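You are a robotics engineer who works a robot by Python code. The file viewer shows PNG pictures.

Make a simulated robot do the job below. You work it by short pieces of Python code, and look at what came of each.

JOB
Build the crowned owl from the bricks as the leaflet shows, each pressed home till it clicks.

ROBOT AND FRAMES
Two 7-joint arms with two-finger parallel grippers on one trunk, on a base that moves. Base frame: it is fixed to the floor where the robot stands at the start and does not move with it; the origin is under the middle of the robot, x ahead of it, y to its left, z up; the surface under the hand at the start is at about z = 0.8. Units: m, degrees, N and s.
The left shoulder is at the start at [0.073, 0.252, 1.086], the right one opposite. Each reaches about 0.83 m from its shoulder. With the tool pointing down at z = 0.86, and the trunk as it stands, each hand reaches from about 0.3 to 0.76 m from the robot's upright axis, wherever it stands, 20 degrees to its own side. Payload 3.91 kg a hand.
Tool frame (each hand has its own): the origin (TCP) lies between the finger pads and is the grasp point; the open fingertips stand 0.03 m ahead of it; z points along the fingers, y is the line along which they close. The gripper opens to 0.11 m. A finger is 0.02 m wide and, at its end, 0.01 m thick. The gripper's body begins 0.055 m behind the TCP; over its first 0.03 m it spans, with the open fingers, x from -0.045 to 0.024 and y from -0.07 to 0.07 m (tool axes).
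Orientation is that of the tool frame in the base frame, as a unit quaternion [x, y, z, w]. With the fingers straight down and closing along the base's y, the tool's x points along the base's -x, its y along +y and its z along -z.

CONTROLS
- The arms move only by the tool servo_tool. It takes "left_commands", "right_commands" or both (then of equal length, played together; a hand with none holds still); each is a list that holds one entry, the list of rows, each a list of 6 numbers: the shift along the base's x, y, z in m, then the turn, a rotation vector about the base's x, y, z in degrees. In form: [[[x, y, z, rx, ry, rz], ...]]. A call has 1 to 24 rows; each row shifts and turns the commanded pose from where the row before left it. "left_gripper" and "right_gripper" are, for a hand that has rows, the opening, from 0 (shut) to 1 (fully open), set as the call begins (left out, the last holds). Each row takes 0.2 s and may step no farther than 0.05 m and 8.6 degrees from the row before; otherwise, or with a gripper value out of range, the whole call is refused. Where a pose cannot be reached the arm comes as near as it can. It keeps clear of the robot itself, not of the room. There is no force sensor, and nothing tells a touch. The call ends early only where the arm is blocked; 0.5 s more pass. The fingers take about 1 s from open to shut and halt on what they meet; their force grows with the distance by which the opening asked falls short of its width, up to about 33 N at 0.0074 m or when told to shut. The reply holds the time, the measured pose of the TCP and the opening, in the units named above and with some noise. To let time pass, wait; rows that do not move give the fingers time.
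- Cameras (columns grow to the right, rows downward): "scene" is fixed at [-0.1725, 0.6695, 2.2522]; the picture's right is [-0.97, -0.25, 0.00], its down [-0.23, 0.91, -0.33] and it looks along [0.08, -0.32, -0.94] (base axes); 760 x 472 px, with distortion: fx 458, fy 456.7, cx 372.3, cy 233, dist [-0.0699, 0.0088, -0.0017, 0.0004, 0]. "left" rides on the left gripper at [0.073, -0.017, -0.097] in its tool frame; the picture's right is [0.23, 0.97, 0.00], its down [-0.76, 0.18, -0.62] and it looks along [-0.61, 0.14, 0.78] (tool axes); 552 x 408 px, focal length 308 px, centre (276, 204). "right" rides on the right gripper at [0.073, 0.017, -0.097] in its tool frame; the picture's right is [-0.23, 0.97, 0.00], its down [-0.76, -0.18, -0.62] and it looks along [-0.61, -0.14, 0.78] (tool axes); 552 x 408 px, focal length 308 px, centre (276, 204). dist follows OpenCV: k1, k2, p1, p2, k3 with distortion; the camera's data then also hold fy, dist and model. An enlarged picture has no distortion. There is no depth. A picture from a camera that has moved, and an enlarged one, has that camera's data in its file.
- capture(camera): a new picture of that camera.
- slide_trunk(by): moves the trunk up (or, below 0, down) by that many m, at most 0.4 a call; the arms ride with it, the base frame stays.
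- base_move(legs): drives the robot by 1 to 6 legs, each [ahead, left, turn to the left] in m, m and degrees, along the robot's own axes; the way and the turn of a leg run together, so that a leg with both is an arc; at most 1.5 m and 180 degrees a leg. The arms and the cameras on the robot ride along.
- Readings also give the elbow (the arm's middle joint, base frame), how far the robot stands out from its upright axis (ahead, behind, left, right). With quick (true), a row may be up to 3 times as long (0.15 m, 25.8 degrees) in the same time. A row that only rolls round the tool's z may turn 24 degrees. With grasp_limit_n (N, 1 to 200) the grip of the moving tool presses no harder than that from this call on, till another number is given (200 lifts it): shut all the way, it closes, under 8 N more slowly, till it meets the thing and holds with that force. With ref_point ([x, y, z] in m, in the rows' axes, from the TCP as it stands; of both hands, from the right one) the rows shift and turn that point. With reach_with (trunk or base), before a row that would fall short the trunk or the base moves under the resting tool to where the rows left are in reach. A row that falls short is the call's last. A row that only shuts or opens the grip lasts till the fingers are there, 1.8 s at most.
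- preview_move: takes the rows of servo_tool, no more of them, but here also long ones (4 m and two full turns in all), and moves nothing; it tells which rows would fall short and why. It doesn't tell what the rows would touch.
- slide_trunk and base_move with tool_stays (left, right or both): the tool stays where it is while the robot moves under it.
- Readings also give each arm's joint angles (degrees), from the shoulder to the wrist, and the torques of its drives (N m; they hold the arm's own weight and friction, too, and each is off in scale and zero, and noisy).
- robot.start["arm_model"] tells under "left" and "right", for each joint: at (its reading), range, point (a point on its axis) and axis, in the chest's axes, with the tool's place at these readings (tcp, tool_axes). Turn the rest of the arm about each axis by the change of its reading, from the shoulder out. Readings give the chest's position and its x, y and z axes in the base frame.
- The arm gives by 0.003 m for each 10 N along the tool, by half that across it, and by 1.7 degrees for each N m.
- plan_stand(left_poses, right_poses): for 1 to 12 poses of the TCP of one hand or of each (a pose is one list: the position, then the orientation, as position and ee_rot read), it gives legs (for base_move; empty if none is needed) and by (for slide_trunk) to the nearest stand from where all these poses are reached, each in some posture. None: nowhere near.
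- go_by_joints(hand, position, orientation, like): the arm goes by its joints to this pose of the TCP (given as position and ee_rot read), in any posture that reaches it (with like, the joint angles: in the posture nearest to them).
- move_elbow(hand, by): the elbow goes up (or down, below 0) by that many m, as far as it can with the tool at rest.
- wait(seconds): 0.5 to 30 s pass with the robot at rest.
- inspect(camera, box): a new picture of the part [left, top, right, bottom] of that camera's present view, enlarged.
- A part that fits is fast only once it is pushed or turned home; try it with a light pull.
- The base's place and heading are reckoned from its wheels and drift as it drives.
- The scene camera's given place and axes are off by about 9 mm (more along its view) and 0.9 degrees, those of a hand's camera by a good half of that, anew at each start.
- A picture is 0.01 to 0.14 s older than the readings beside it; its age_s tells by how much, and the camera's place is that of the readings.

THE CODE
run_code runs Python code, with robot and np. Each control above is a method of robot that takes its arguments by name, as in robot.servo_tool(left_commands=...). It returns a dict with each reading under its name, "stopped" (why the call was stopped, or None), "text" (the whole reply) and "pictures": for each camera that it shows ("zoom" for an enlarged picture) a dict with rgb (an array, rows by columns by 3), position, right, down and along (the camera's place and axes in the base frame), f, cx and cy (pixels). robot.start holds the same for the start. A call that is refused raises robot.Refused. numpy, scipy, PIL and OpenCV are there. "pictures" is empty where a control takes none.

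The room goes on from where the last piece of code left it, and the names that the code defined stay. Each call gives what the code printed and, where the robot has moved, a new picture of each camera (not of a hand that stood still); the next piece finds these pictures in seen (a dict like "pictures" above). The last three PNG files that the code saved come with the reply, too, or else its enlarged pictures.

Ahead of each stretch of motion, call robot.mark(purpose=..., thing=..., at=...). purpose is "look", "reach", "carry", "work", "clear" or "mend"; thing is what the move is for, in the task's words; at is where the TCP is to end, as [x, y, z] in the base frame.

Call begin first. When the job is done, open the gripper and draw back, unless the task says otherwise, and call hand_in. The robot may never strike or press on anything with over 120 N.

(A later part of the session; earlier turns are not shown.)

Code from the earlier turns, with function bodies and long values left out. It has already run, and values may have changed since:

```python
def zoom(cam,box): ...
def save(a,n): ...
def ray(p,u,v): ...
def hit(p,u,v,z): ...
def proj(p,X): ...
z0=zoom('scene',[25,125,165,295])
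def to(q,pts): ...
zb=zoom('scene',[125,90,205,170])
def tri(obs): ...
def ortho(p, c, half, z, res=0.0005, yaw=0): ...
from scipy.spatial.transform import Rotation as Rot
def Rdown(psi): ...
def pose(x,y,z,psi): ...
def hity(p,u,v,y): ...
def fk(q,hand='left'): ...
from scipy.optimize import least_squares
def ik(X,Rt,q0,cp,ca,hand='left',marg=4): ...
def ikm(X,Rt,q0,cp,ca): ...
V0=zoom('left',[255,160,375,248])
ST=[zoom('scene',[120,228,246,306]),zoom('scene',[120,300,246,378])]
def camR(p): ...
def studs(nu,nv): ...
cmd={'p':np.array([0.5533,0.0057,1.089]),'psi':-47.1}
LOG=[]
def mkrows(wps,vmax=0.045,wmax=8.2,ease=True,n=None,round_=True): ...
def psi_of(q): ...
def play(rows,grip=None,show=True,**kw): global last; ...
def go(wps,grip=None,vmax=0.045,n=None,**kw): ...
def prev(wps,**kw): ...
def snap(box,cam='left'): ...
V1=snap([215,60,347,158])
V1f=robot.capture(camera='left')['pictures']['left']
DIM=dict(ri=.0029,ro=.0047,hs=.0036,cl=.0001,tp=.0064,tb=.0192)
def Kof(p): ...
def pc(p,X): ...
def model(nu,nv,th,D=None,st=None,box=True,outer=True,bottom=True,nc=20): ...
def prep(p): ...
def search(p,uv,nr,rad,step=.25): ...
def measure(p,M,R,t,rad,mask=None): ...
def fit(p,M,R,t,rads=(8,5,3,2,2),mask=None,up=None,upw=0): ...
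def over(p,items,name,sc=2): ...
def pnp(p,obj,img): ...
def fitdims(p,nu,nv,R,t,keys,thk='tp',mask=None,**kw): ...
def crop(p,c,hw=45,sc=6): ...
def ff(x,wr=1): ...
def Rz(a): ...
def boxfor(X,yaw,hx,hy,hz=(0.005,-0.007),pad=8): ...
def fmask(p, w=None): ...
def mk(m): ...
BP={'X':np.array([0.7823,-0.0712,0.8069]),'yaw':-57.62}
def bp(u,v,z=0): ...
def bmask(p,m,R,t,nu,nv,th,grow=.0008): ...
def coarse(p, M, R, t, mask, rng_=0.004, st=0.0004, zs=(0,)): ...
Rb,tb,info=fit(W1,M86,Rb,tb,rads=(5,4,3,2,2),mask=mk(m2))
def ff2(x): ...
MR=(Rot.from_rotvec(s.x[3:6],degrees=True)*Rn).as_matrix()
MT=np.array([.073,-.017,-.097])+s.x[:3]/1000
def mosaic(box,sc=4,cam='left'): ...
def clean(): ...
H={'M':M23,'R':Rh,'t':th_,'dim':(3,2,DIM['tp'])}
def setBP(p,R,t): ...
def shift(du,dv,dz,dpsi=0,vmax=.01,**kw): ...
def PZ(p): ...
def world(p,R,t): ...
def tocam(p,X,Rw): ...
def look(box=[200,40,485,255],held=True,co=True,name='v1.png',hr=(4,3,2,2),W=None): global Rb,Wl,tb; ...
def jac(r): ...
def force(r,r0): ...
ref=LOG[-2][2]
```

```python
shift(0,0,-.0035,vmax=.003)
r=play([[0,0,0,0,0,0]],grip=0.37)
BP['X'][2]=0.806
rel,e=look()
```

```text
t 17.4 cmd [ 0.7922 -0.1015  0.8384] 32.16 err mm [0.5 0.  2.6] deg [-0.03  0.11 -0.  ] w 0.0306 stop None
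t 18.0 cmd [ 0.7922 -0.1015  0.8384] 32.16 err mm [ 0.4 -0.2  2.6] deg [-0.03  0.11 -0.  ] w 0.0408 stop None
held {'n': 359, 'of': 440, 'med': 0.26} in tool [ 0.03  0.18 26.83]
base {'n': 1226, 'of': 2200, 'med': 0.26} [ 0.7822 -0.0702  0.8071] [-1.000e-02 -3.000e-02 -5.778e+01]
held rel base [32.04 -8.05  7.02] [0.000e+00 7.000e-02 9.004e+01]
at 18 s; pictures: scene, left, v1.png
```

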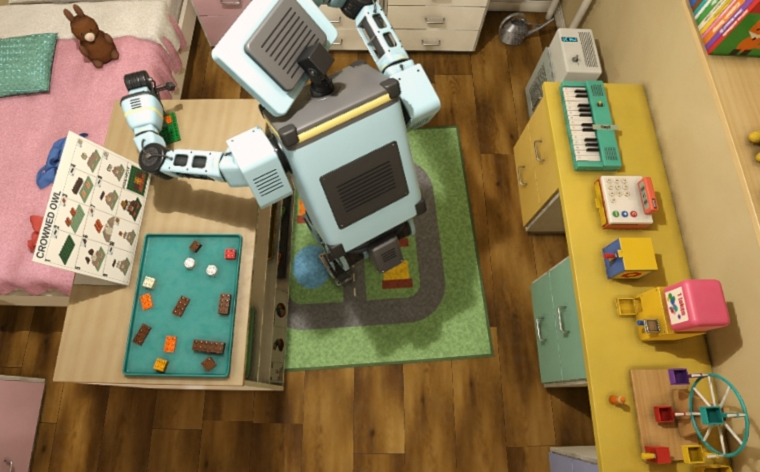

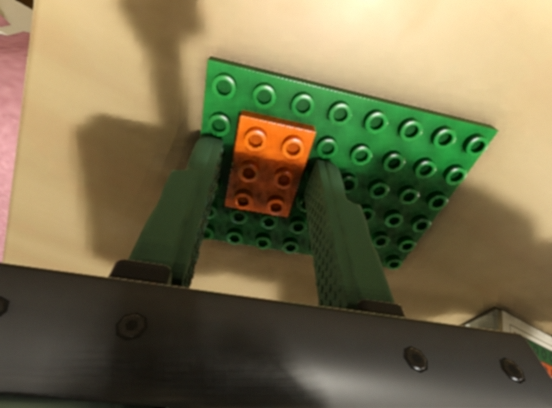

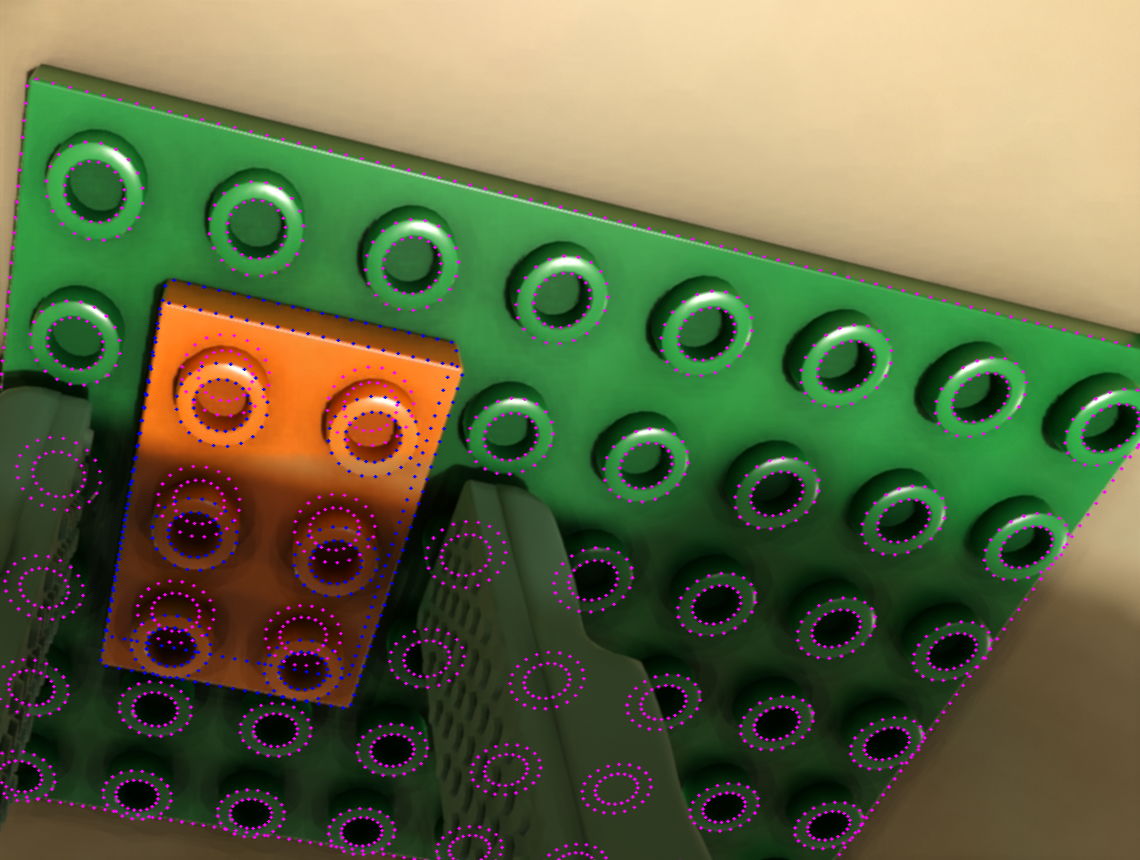

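```python
robot.mark(purpose='work',thing='orange 2x3 plate (first foot): press home from above',at=[float(a) for a in cmd['p']+[0,0,.007]])
shift(0,0,.0125,vmax=.008)
r=play([[0,0,0,0,0,0]],grip=0.075);ref=last
shift(0,0,-.015,vmax=.005);print(force(last,ref).round(1))
H['t']=H['t']+MR.T@np.array([0,0,.0072])
rel,e=look(hr=(8,5,3,2,2))
```

```text
t 18.7 cmd [ 0.7922 -0.1015  0.8509] 32.16 err mm [-0.7 -1.2  0.5] deg [-0.03  0.11 -0.  ] w 0.0408 stop None
t 19.5 cmd [ 0.7922 -0.1015  0.8509] 32.16 err mm [-0.6 -1.2  0.7] deg [-0.03  0.11 -0.  ] w 0.0073 stop None
t 20.6 cmd [ 0.7922 -0.1015  0.8359] 32.16 err mm [ 0.2 -0.5 11. ] deg [-0.19 -0.17  0.11] w 0.0073 stop None
[-2.1  3.1 21.3]
held {'n': 139, 'of': 440, 'med': 0.24} in tool [-0.33  0.88 33.83]
base {'n': 1272, 'of': 2200, 'med': 0.25} [ 0.7818 -0.0697  0.8069] [-2.000e-02  2.400e-01 -5.783e+01]
held rel base [32.04 -7.93  6.32] [-0.17 -0.11 89.98]
at 21 s; pictures: scene, left, v1.png
```

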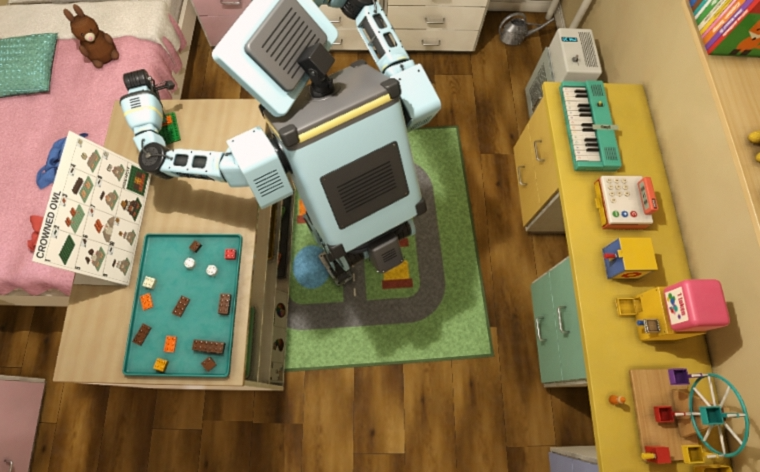

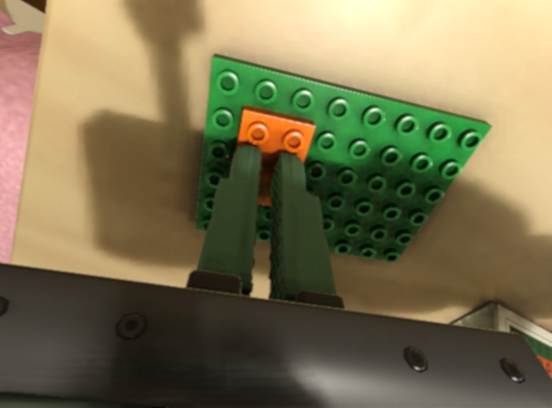

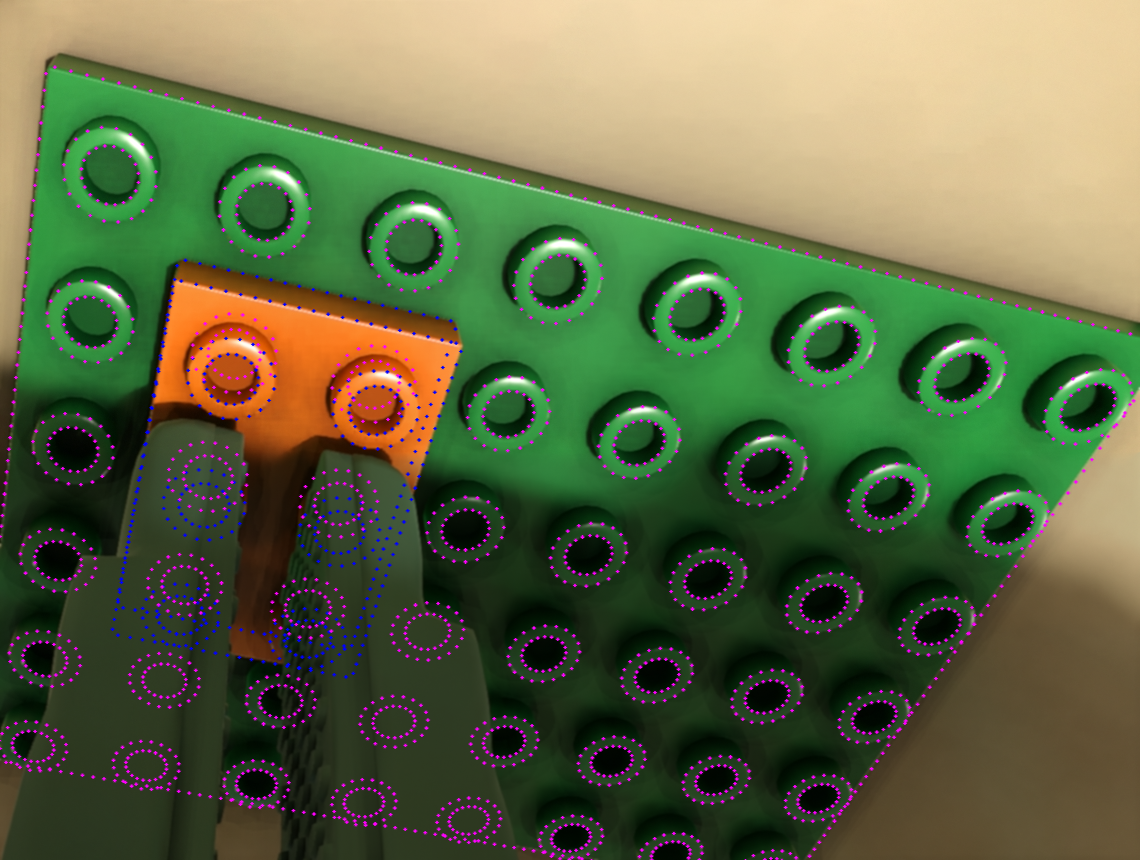

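```python
DIM['tp']=.0064;M23=model(3,2,DIM['tp']);H['M']=M23;H['dim']=(3,2,.0064)
# bricks in the scene zooms: two studs each (pixel in stacked picture), heights
def SP(u,v): return (ST[0],u,v) if v<473 else (ST[1],u,v-473)
zp,zb_=0.8127+.004,0.8063+.0192+.004
SC={'or1':((254,177),(308,151),(264,201),(317,174),zp),'or2':((138,416),(160,519),(167,405),(189,508),zp),'or3':((297,704),(286,764),(327,705),(316,766),zp),
'tan':((167,304),(155,332),(193,311),(182,339),zb_),'p1':((375,417),(337,547),(404,427),(363,558),zp),'p2':((148,633),(97,718),(174,646),(122,729),zp),
'yel':((236,839),(222,870),(265,848),(252,878),zb_),'b26':((459,720),(610,735),(453,753),(604,767),zb_),'w2':((419,187),(400,211),(442,201),(423,225),zb_),'w1':((544,231),(534,259),(572,238),(562,265),zb_),
'sl1':((469,98),(450,120),(469,98),(450,120),zb_),'sl2':((534,826),(508,848),(534,826),(508,848),zb_)}
raw={}
for n,v in SC.items():
    Q=np.array([hit(*SP(*uv),v[4]) for uv in v[:4]]);d=Q[1]-Q[0]+Q[3]-Q[2];raw[n]=(Q.mean(0),np.degrees(np.arctan2(d[1],d[0])))
def hhit(p,u,v,z):
    Rt=Rdown(p['cmd'][1]).as_matrix();o=PZ(p)+Rt@MT;d=Rt@MR@np.array([(u-p['cx'])/p['f'],(v-p['cy'])/p['f'],1]);return o+d*(z-o[2])/d[2]
V1f['cmd']=V1['cmd']
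known={'or1':np.array([.5788,.3958]),'w2':np.mean([hhit(V1f,*uv,zb_) for uv in [(410,20),(446,8),(412,55),(445,45)]],0)[:2],'p1':np.mean([hhit(V1f,*uv,zp) for uv in [(494,171),(519,162),(494,218),(517,211)]],0)[:2]}
for n in known: print(n,known[n].round(4),(known[n]-raw[n][0][:2]).round(4))
bs=np.mean([hit(zb,*uv,.8104) for uv in [(303,176),(427,142),(461,285),(333,318)]],0);print('base',BP['X'][:2]-bs[:2])
A=np.array([raw[n][0][:2] for n in known]+[bs[:2]]);Bk=np.array(list(known.values())+[[.7815,-.0703]])
a=A[:,0]+1j*A[:,1];b=Bk[:,0]+1j*Bk[:,1];c=np.linalg.lstsq(np.c_[a,np.ones(4)],b,rcond=None)[0];print(abs(c[0]),np.degrees(np.angle(c[0])),np.abs(c[0]*a+c[1]-b))
BR={}
for n,(X,y) in raw.items():
    z=c[0]*(X[0]+1j*X[1])+c[1];BR[n]=(np.array([z.real,z.imag,X[2]-.004]),y+np.degrees(np.angle(c[0])));print(n,BR[n][0].round(4),round(BR[n][1],1))
robot.mark(purpose='clear',thing='orange 2x3 plate (first foot)',at=[float(a) for a in cmd['p']+[0,0,.04]])
shift(0,0,.04,vmax=.02)
```

```text
or1 [0.5788 0.3958] [-0.0136 -0.0342]
w2 [0.4934 0.3959] [-0.0121 -0.0341]
p1 [0.4749 0.5344] [-0.0105 -0.0362]
base [-0.01805786 -0.03807452]
0.9993475999602309 -0.7126683995219086 [0.00181249 0.00080938 0.00167304 0.00061839]
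or1 [0.5797 0.3942 0.8127] -137.2
or2 [0.5897 0.5496 0.8127] 127.1
or3 [0.4643 0.6565 0.8127] 101.5
tan [0.6006 0.4888 0.8255] 90.3
p1 [0.4746 0.536  0.8127] 81.5
p2 [0.5644 0.6519 0.8127] 79.2
yel [0.4663 0.7231 0.8255] 86.7
b26 [0.3411 0.6328 0.8255] -171.7
w2 [0.493  0.3952 0.8255] 71.4
w1 [0.413  0.4008 0.8255] 90.4
sl1 [0.4926 0.3367 0.8255] 68.9
sl2 [0.3296 0.6789 0.8255] 55.7
t 21.7 cmd [ 0.7922 -0.1015  0.8759] 32.16 err mm [ 0.6  0.1 -0.3] deg [-0.03  0.11  0.11] w 0.0073 stop None
at 22 s; pictures: scene, left
```

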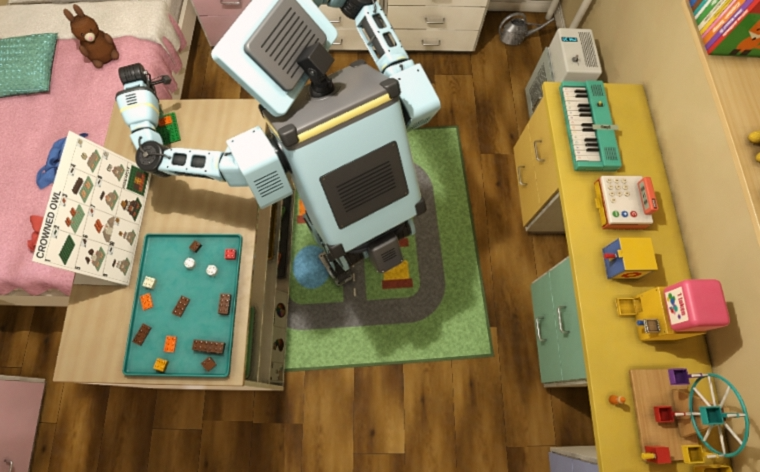

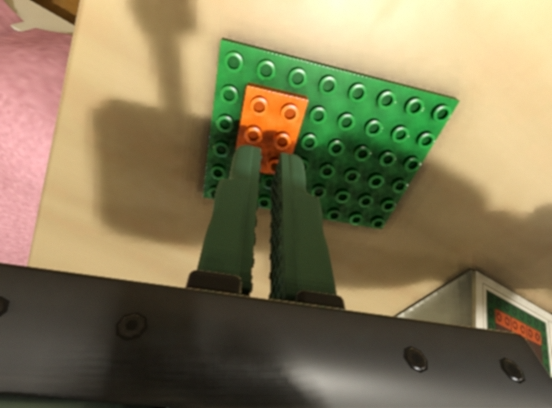

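```python
def check(M,u,v,z,yaw,W=None,rads=(5,3,2,2),m=None):
    W=W or Wl;R=Rb@Rz(yaw);t=tb+Rb@np.array([u,v,z])
    R,t,info=fit(W,M,R,t,rads=rads,mask=mk(fmask(W) if m is None else m))
    print('part',info,(Rb.T@(t-tb)*1000).round(2),Rot.from_matrix(Rb.T@R).as_euler('xyz',degrees=True).round(2));return R,t
PLACED=[(.032,-.008,.0064,2,3,.0064)]
look(box=[195,30,470,235],held=False);check(M23,.032,-.008,.0064,90)
X,y=BR['or3']
wp=[(0.76,-0.07,0.93,35),(0.62,0.10,0.96,50),(0.52,0.45,0.96,85),(X[0],X[1],0.93,101.5),(X[0],X[1],0.89,101.5)]
prev(wp+[(X[0],X[1],0.838,101.5)])
```

```text
base {'n': 1395, 'of': 2200, 'med': 0.26} [ 0.7822 -0.0701  0.8056] [ 8.000e-02 -3.000e-02 -5.785e+01]
part {'n': 254, 'of': 440, 'med': 0.26} [31.95 -7.75  6.02] [ 0.19 -0.59 90.1 ]
23 left hand would fall short: row 14, 15, 16, 17, 18, 19, 20, 21, 22, 23 (row 14: joint 2, 6 at its end (1 is at the shoulder); short by 0.007 m and 1.0 degrees; another posture of the arm reaches the last pose; with reach_with the robot looks for a place from which the rows are in reach)
at 22 s; pictures: scene, v1.png
```

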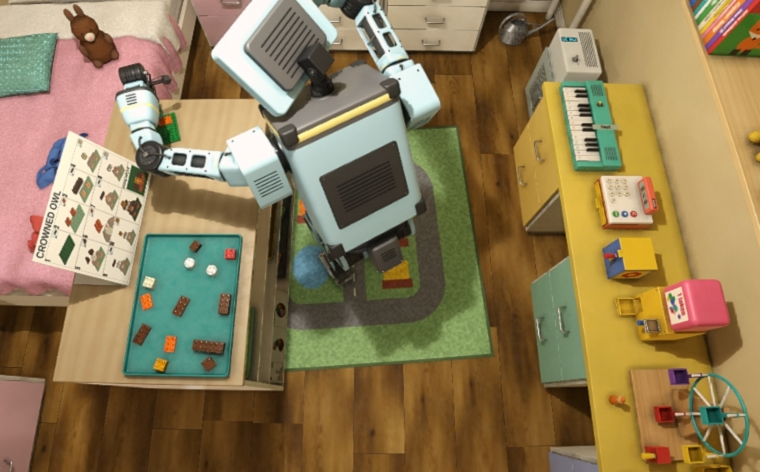

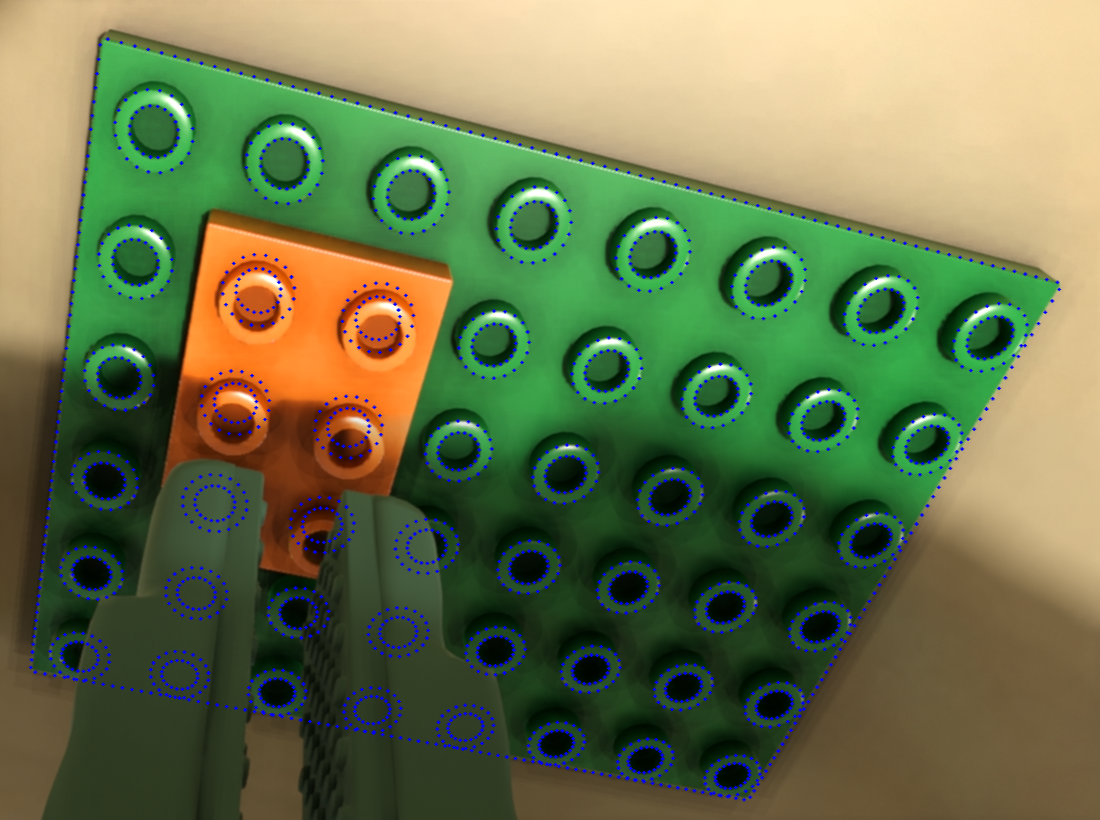

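```python
for mid in ([(0.74,-0.04,0.92,38),(0.66,0.15,0.925,55),(0.62,0.45,0.925,85)],[(0.74,-0.04,0.93,38),(0.68,0.15,0.95,55),(0.65,0.45,0.95,85)],[(0.74,-0.04,0.93,38),(0.68,0.15,1.0,55),(0.65,0.45,1.0,85)]):
    wp=mid+[(X[0],X[1],0.92,101.5),(X[0],X[1],0.89,101.5)]
    prev(wp+[(X[0],X[1],0.838,101.5)],vmax=.049)
print(last['left_joint angles'],last['left_elbow'])
# leaflet plane
print(tri([(z0,521,131),(V0,276,204)])[0])
def leafpt(u,v):
    # on a plane through the bottom edge, solved so that the side edge is 1/1.4 of the bottom edge
    A=hit(z0,521,131,.8);Bq=hit(z0,456,443,.8);Wd=np.linalg.norm(A-Bq)
    for z in np.arange(.9,1.15,.01):
        T1=hit(z0,281,18,z);T2=hit(z0,175,378,z)
        if abs(np.linalg.norm(T1-T2)-Wd)<.004: print(z,T1.round(3),T2.round(3),np.linalg.norm(T1-A))
    print(A,Bq)
leafpt(0,0)
```

```text
21 every row is in reach
21 every row is in reach
21 left hand would fall short: row 18, 19 (row 18: joint 2, 6 at its end (1 is at the shoulder); short by 0.025 m and 1.0 degrees; another posture of the arm reaches the last pose; with reach_with the robot looks for a place from which the rows are in reach)
[100.4, 54.0, -59.4, 71.7, -105.6, 99.2, -87.3] [0.6191, 0.1486, 1.0268]
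[ 1.68134753 -0.40234254 -0.48309862]
1.0500000000000003 [0.94  0.164 1.05 ] [0.845 0.58  1.05 ] 0.2978853953185938
1.06 [0.931 0.168 1.06 ] [0.837 0.581 1.06 ] 0.30198160201831825
1.0700000000000003 [0.921 0.173 1.07 ] [0.829 0.582 1.07 ] 0.3066865005951627
[0.77981747 0.13869353 0.8       ] [0.68519784 0.55120156 0.8       ]
at 22 s; pictures: scene
```

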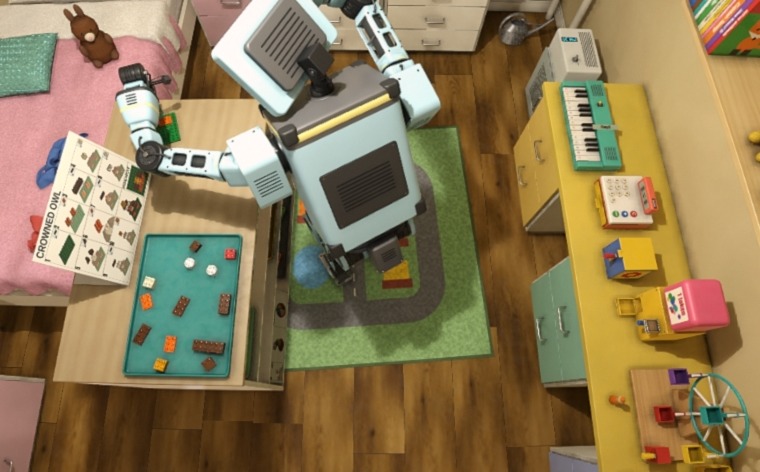

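```python
robot.mark(purpose='reach',thing='orange 2x3 plate (second foot)',at=[float(X[0]),float(X[1]),0.84])
wp=[(0.74,-0.04,0.92,38),(0.66,0.15,0.925,55),(0.62,0.45,0.925,85),(X[0],X[1],0.92,101.5),(X[0],X[1],0.88,101.5)]
r=go(wp,grip=0.5,vmax=.049);print(r['left_joint angles'],r['left_elbow'])
def snap(box,cam='left'):
    p=zoom(cam,box);p['cmd']=(cmd['p'].copy(),cmd['psi']);p['w']=last['left_grip_width'];p['t']=last['time_s'];p['read']=(np.array(last['left_position']),np.array(last['left_ee_rot']));return p
def find(n,M,hx,hy,th,co=True,rng_=.005,name='v1.png',yaws=(0,)):
    X,y=BR[n];V=snap(boxfor(X,y,hx+.004,hy+.004,(.005,-th),pad=10));m=mk(fmask(V));best=None
    for dy in yaws:
        R,t=tocam(V,X,Rz(y+dy))
        if co: t=coarse(V,M,R,t,m,rng_=rng_,st=.0005,zs=(-.001,.001))
        R,t,info=fit(V,M,R,t,mask=m,rads=(7,5,3,2,2));sc=info['n']/(info['med']+.2)
        if best is None or sc>best[0]: best=(sc,R,t,info)
    _,R,t,info=best;Xw,e=world(V,R,t);tt=MT+MR@t
    print(n,info,Xw.round(4),e.round(2),'in tool',(tt*1000).round(2))
    BR[n]=(Xw,e[2]);over(V,[(M,R,t)],name);H.update(M=M,R=R,t=t,V=V);return tt,e[2]
tt,y=find('or3',M23,.024,.016,.0064)
```

```text
t 26.7 cmd [0.4643 0.6565 0.88  ] 101.5 err mm [-1.  -0.5  0. ] deg [-0.23 -0.11 -0.38] w 0.0547 stop None
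[84.8, 142.6, -123.3, 71.2, -35.1, 56.6, -130.1] [0.3059, 0.4344, 1.22]
or3 {'n': 360, 'of': 440, 'med': 0.25} [0.4649 0.6565 0.8126] [ 7.0000e-02 -3.7000e-01  1.0018e+02] in tool [-0.22 -1.68 67.35]
at 27 s; pictures: scene, left, v1.png
```

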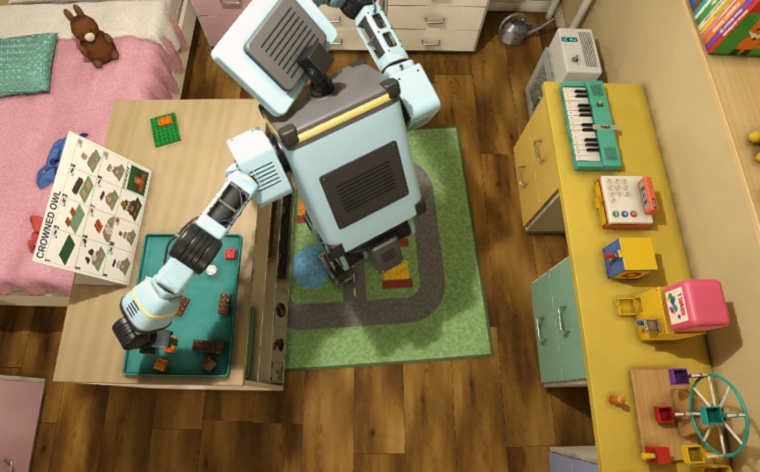

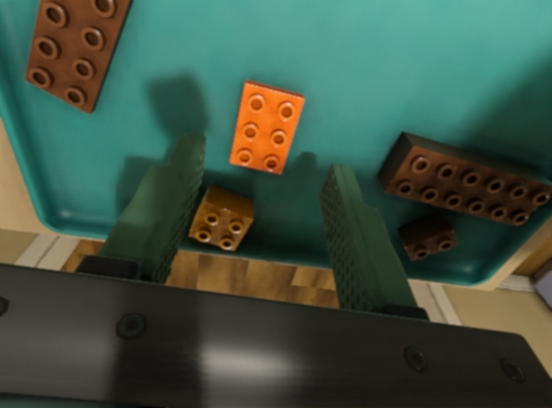

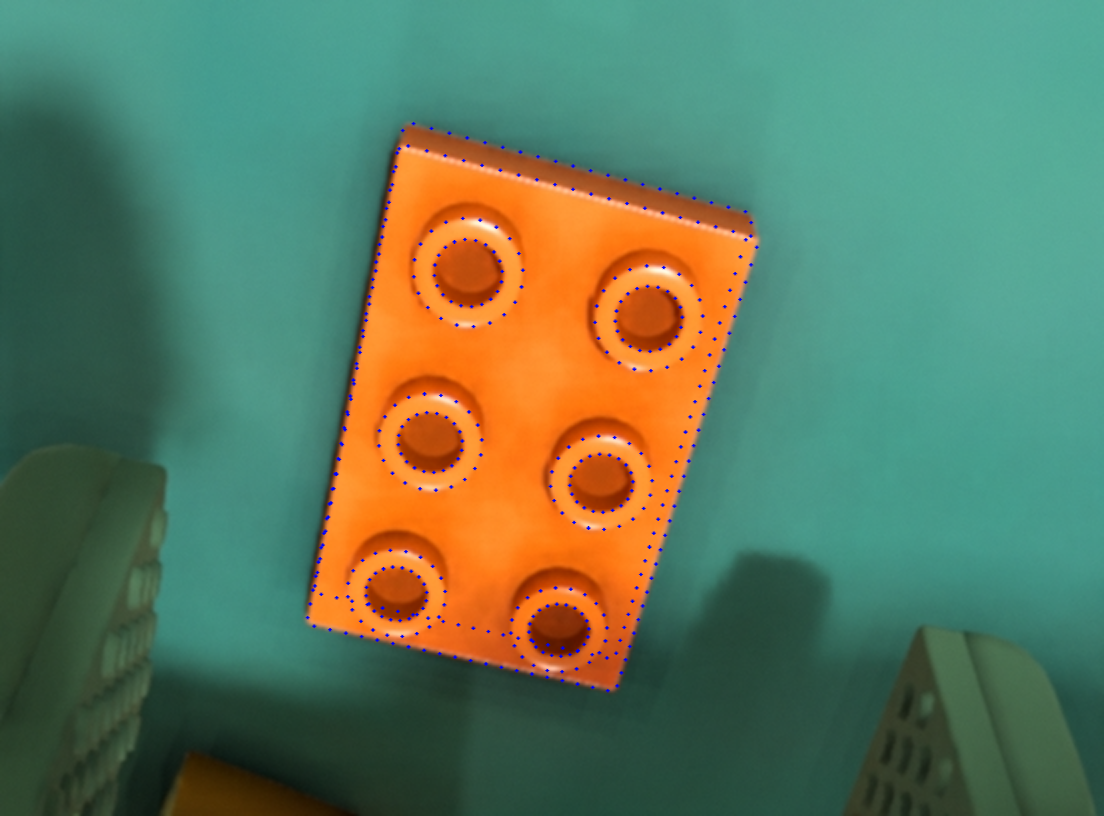

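```python
def toolmove(tt,want,dpsi,vmax=.022):
    d=Rdown(cmd['psi']).as_matrix()@(np.array(tt)-np.array(want));E=cmd['p']+d;ps=cmd['psi']+dpsi
    wps=[(E[0],E[1],E[2]+.5*(-d[2]),ps),(E[0],E[1],E[2],ps)] if -d[2]>.01 else [(E[0],E[1],E[2],ps)]
    return go(wps,vmax=vmax)
toolmove(tt,[0,0,.0277],y-cmd['psi'])
tt,y=find('or3',M23,.024,.016,.0064,co=False)
```

```text
t 27.6 cmd [0.4659 0.657  0.8403] 100.18 err mm [ 0.3 -0.6  1. ] deg [-0.16 -0.01 -0.04] w 0.0547 stop None
or3 {'n': 359, 'of': 440, 'med': 0.25} [0.4652 0.656  0.8134] [-3.000e-02 -3.400e-01  9.984e+01] in tool [ 0.24  1.09 27.86]
at 28 s; pictures: scene, left, v1.png
```

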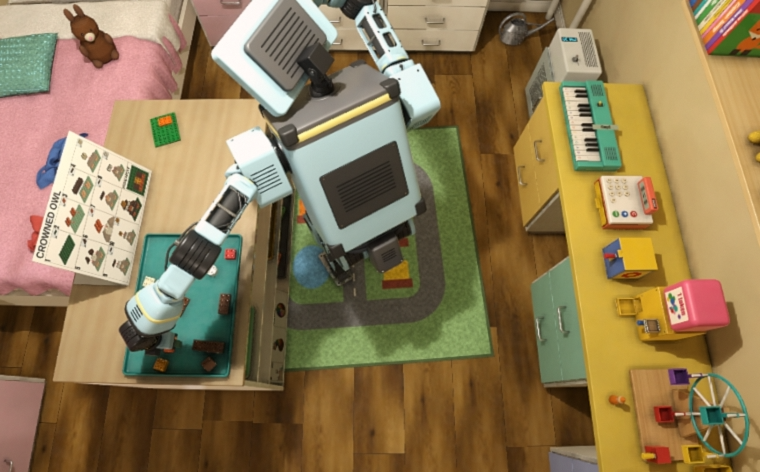

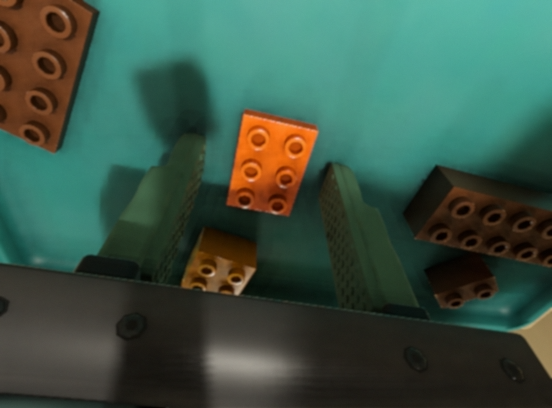

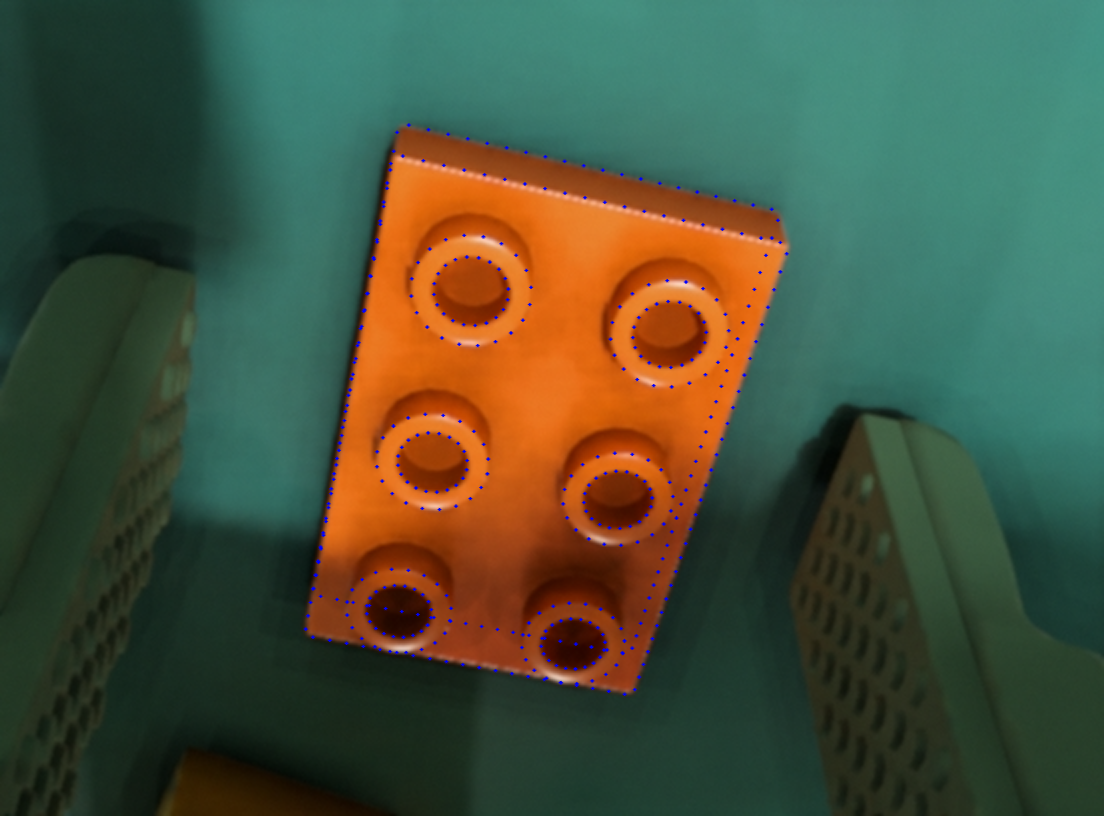

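```python
def inhand(box=[205,95,340,230],rads=(8,5,3,2,2),center=True):
    V=snap(box)
    if center:
        tt=MT+MR@H['t'];tt[1]=-.0001;H['t']=MR.T@(tt-MT)
    H['R'],H['t'],info=fit(V,H['M'],H['R'],H['t'],rads=rads,mask=mk(fmask(V)));X,e=world(V,H['R'],H['t']);tt=MT+MR@H['t']
    print('in hand',info,(tt*1000).round(2),(e-[0,0,cmd['psi']]).round(2));over(V,[(H['M'],H['R'],H['t'])],'v1.png');return tt,e[2]-cmd['psi']
play([[0,0,0,0,0,0]],grip=0.0)
H['dim']=(3,2,.0064)
tg=bp(-.032,-.008,.0064+.0278)
robot.mark(purpose='carry',thing='orange 2x3 plate (second foot)',at=[float(a) for a in tg])
go([(cmd['p'][0],cmd['p'][1],0.868,cmd['psi'])],vmax=.02)
tt,dy=inhand()
wp=[(0.48,0.64,0.92,98),(0.62,0.45,0.925,85),(0.66,0.15,0.925,55),(tg[0]-.012,tg[1]+.012,0.905,33),(tg[0],tg[1],0.852,32.1)]
prev(wp,vmax=.049)
```

```text
t 28.4 cmd [0.4659 0.657  0.8403] 100.18 err mm [ 0.3 -0.8  1.2] deg [-0.16 -0.01 -0.04] w 0.0305 stop None
t 29.2 cmd [0.4659 0.657  0.868 ] 100.18 err mm [ 1.8 -0.6 -0.8] deg [-0.01  0.16 -0.04] w 0.0305 stop None
in hand {'n': 317, 'of': 440, 'med': 0.26} [-0.26 -0.08 28.3 ] [ 0.13 -0.29  0.02]
19 every row is in reach
at 29 s; pictures: scene, left, v1.png
```

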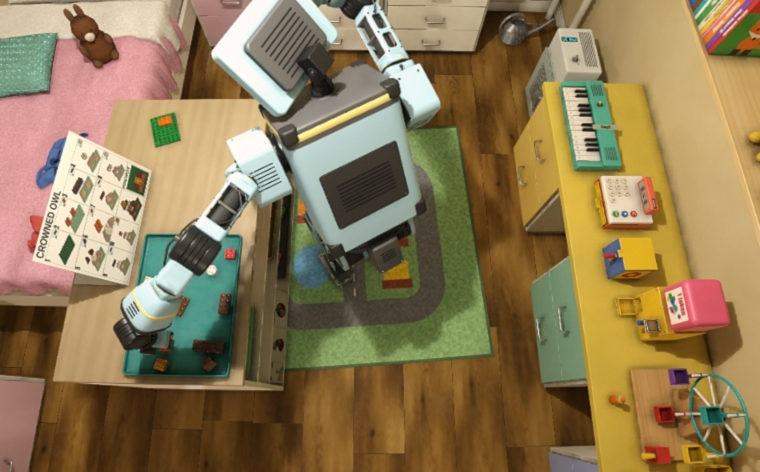

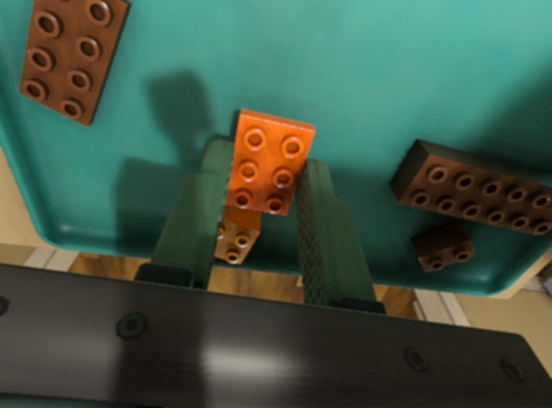

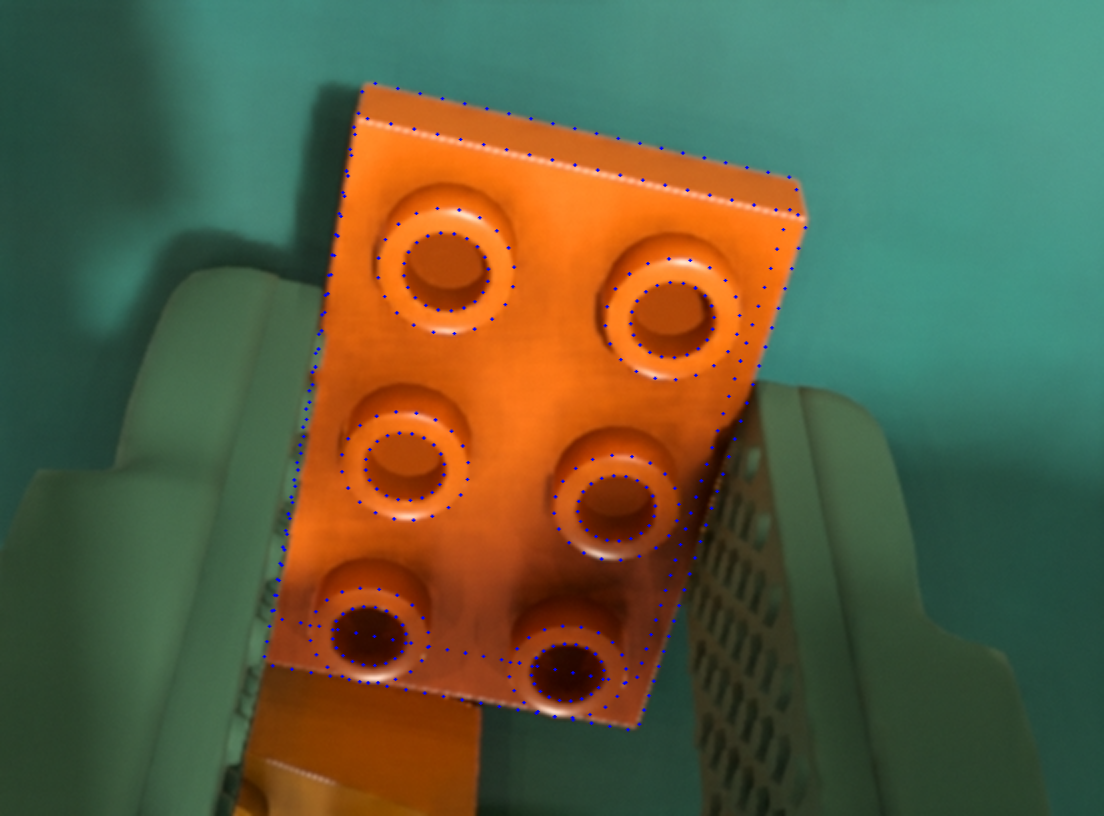

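```python
r=go(wp,vmax=.049);print(r['left_joint angles'],r['left_elbow'])
BX2=[70,20,400,255]
rel,e=look(box=BX2)
```

```text
t 33.5 cmd [ 0.7584 -0.0473  0.852 ] 32.1 err mm [ 0.8 -0.4 -0.5] deg [ 0.03 -0.11 -0.19] w 0.0305 stop None
[-18.5, 132.6, 13.4, 87.6, -54.0, 52.7, -91.8] [0.5994, 0.1521, 1.2126]
held {'n': 315, 'of': 440, 'med': 0.26} in tool [-0.27 -0.06 28.2 ]
base {'n': 930, 'of': 2200, 'med': 0.27} [ 0.7823 -0.0699  0.8059] [ -0.09  -0.07 -57.54]
held rel base [-31.04  -7.35  17.48] [ 0.13 -0.2  89.68]
at 33 s; pictures: scene, left, v1.png
```

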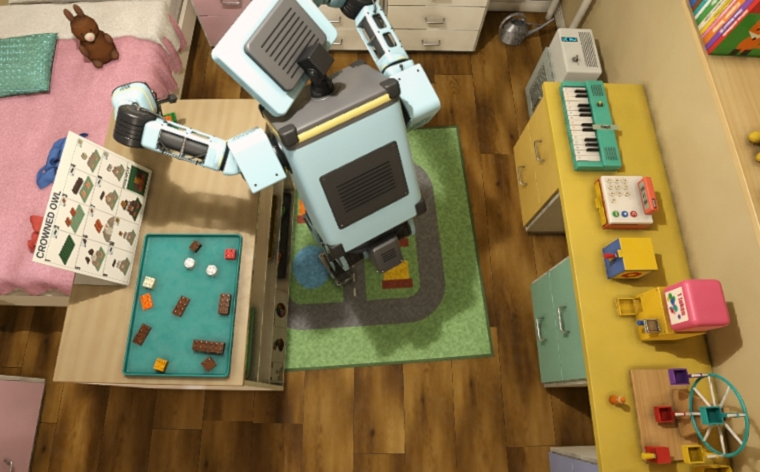

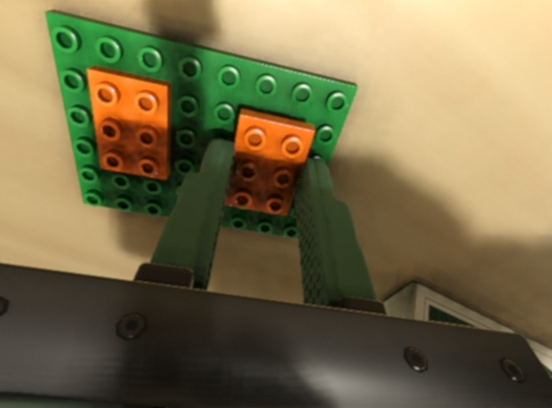

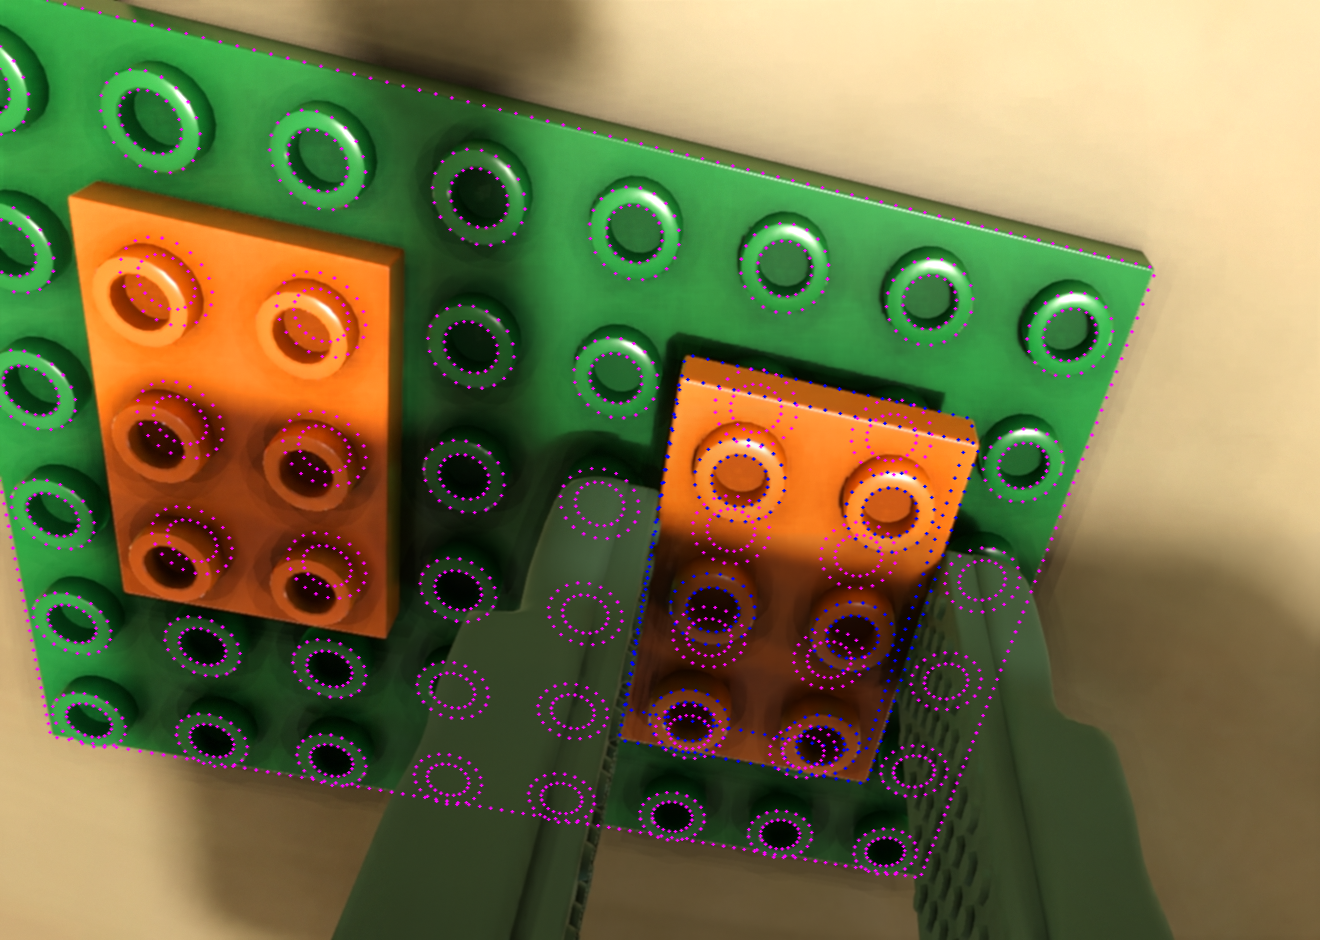

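```python
def zcheck(M,u,v,z,yaw,m=None,W=None,label=''):
    W=W or Wl;R=Rb@Rz(yaw);dz=0.
    mm=mk(fmask(W) if m is None else m)
    for rad in (5,3,2,2):
        q,nr,ok,w=measure(W,M,R,tb+Rb@np.array([u,v,z+dz]),rad,mm);P=M[0][ok]
        s=least_squares(lambda x:((pc(W,P@R.T+tb+Rb@np.array([u,v,z+dz+x[0]/1000]))-q[ok])*nr[ok]).sum(1)*w[ok],[0.],loss='cauchy',f_scale=.6);dz+=s.x[0]/1000
    print(label,'z %.2f (due %.1f) n %d med %.2f'%((z+dz)*1000,z*1000,ok.sum(),np.median(np.abs(s.fun))));return R,tb+Rb@np.array([u,v,z+dz])
def align(rel,e,u,v,z,yaw,vmax=.008):
    dy=(yaw-e[2]+45)%90-45
    return shift(u-rel[0],v-rel[1],z-rel[2],dy,vmax=vmax)
align(rel,e,-.032,-.008,.0114,90)
BX2=[40,15,380,250]
rel,e=look(box=BX2)
zcheck(M23,.032,-.008,.0064,90,label='foot1');check(M23,.032,-.008,.0064,90);
```

```text
t 34.0 cmd [ 0.7573 -0.0468  0.8459] 32.42 err mm [ 0.2 -1.   0.6] deg [0.  0.  0.1] w 0.0305 stop None
held {'n': 315, 'of': 440, 'med': 0.26} in tool [-0.28 -0.06 28.19]
base {'n': 1030, 'of': 2200, 'med': 0.27} [ 0.7818 -0.0706  0.8063] [-9.000e-02 -4.000e-02 -5.776e+01]
held rel base [-32.19  -8.15  12.  ] [ 0.1  -0.26 90.23]
foot1 z 6.42 (due 6.4) n 389 med 0.50
part {'n': 389, 'of': 440, 'med': 0.26} [32.18 -7.74  6.  ] [-2.000e-02 -3.400e-01  9.013e+01]
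at 34 s; pictures: scene, left, v1.png
```

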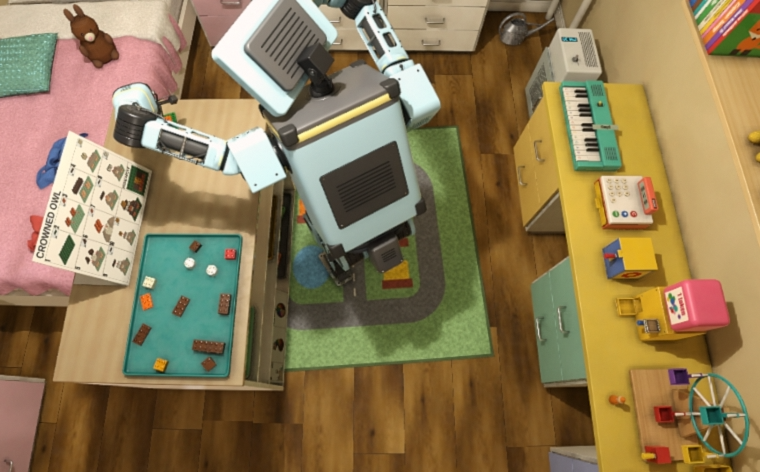

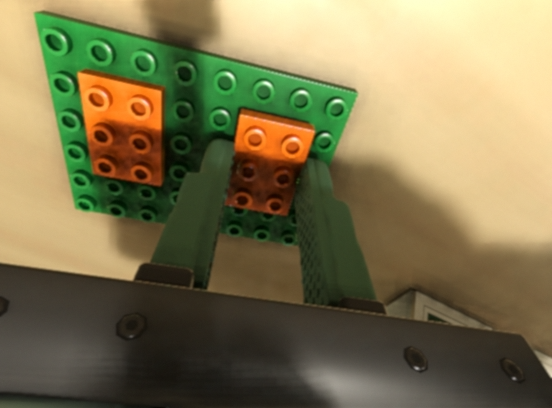

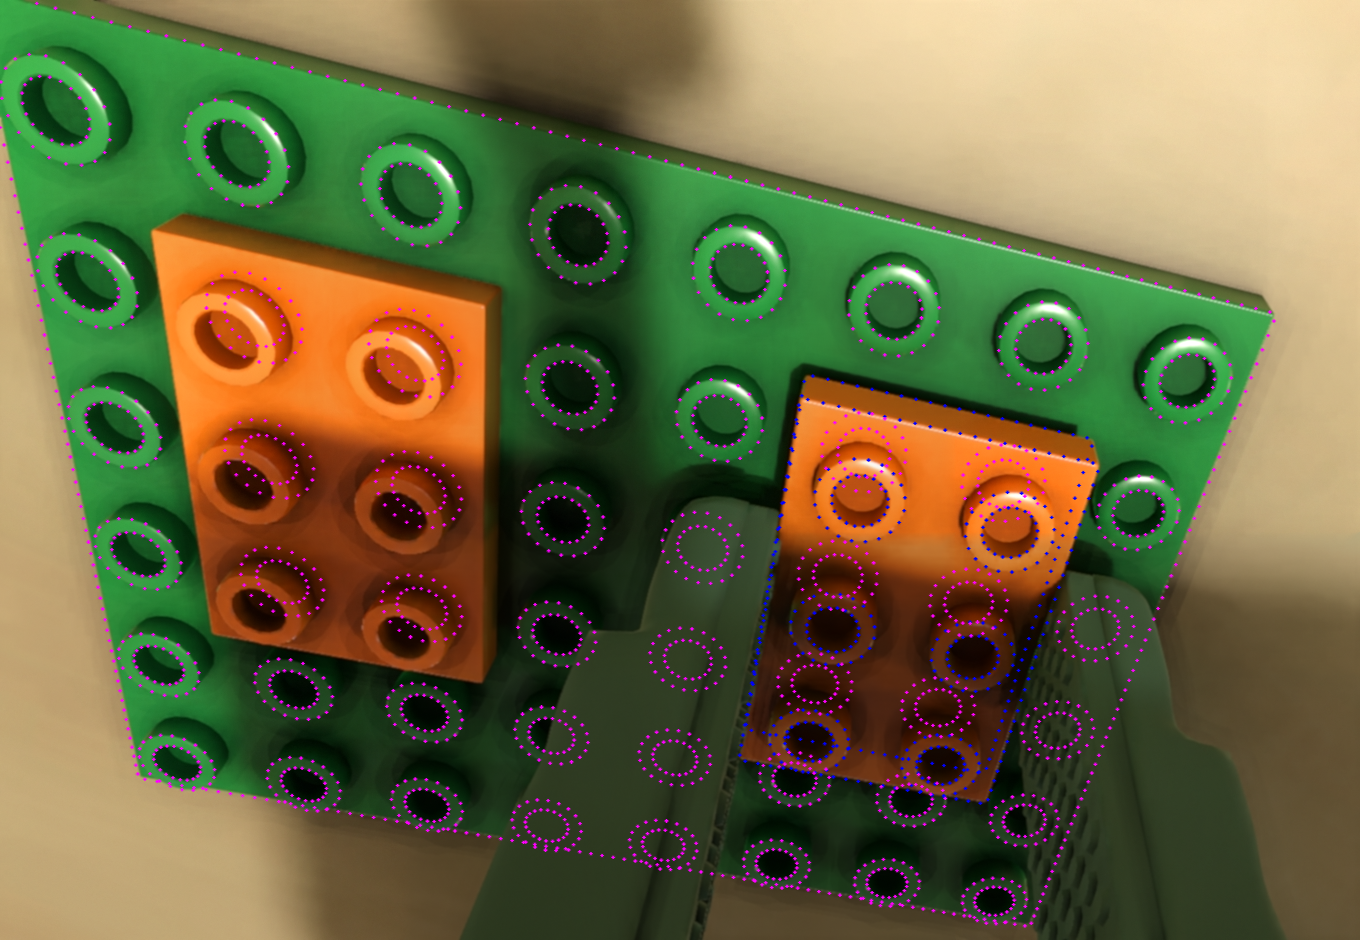

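```python
M23=model(3,2,.0059);H['M']=M23
rel,e=look(W=Wl,co=False)
zcheck(M23,.032,-.008,.0064,90,label='foot1');R,t=check(M23,.032,-.008,.0064,90)
R,t,D,m=fitdims(Wl,3,2,R,t,['ri','ro','hs','cl','tp']);print({k:round(v*1000,2) for k,v in D.items()},m,(Rb.T@(t-tb)*1000).round(2))
```

```text
held {'n': 315, 'of': 440, 'med': 0.29} in tool [-0.07 -0.1  27.91]
base {'n': 1030, 'of': 2200, 'med': 0.27} [ 0.7818 -0.0706  0.8063] [-9.000e-02 -4.000e-02 -5.776e+01]
held rel base [-32.16  -8.36  12.29] [-6.000e-02  3.000e-02  9.023e+01]
foot1 z 6.40 (due 6.4) n 387 med 0.25
part {'n': 389, 'of': 440, 'med': 0.26} [32.01 -7.98  6.37] [ 2.10e-01 -9.00e-02  9.01e+01]
{'ri': np.float64(2.91), 'ro': np.float64(4.64), 'hs': np.float64(4.06), 'cl': np.float64(0.2), 'tp': np.float64(6.06), 'tb': 19.2} 0.2428245219928666 [31.97 -8.05  6.44]
at 34 s; pictures: v1.png
```

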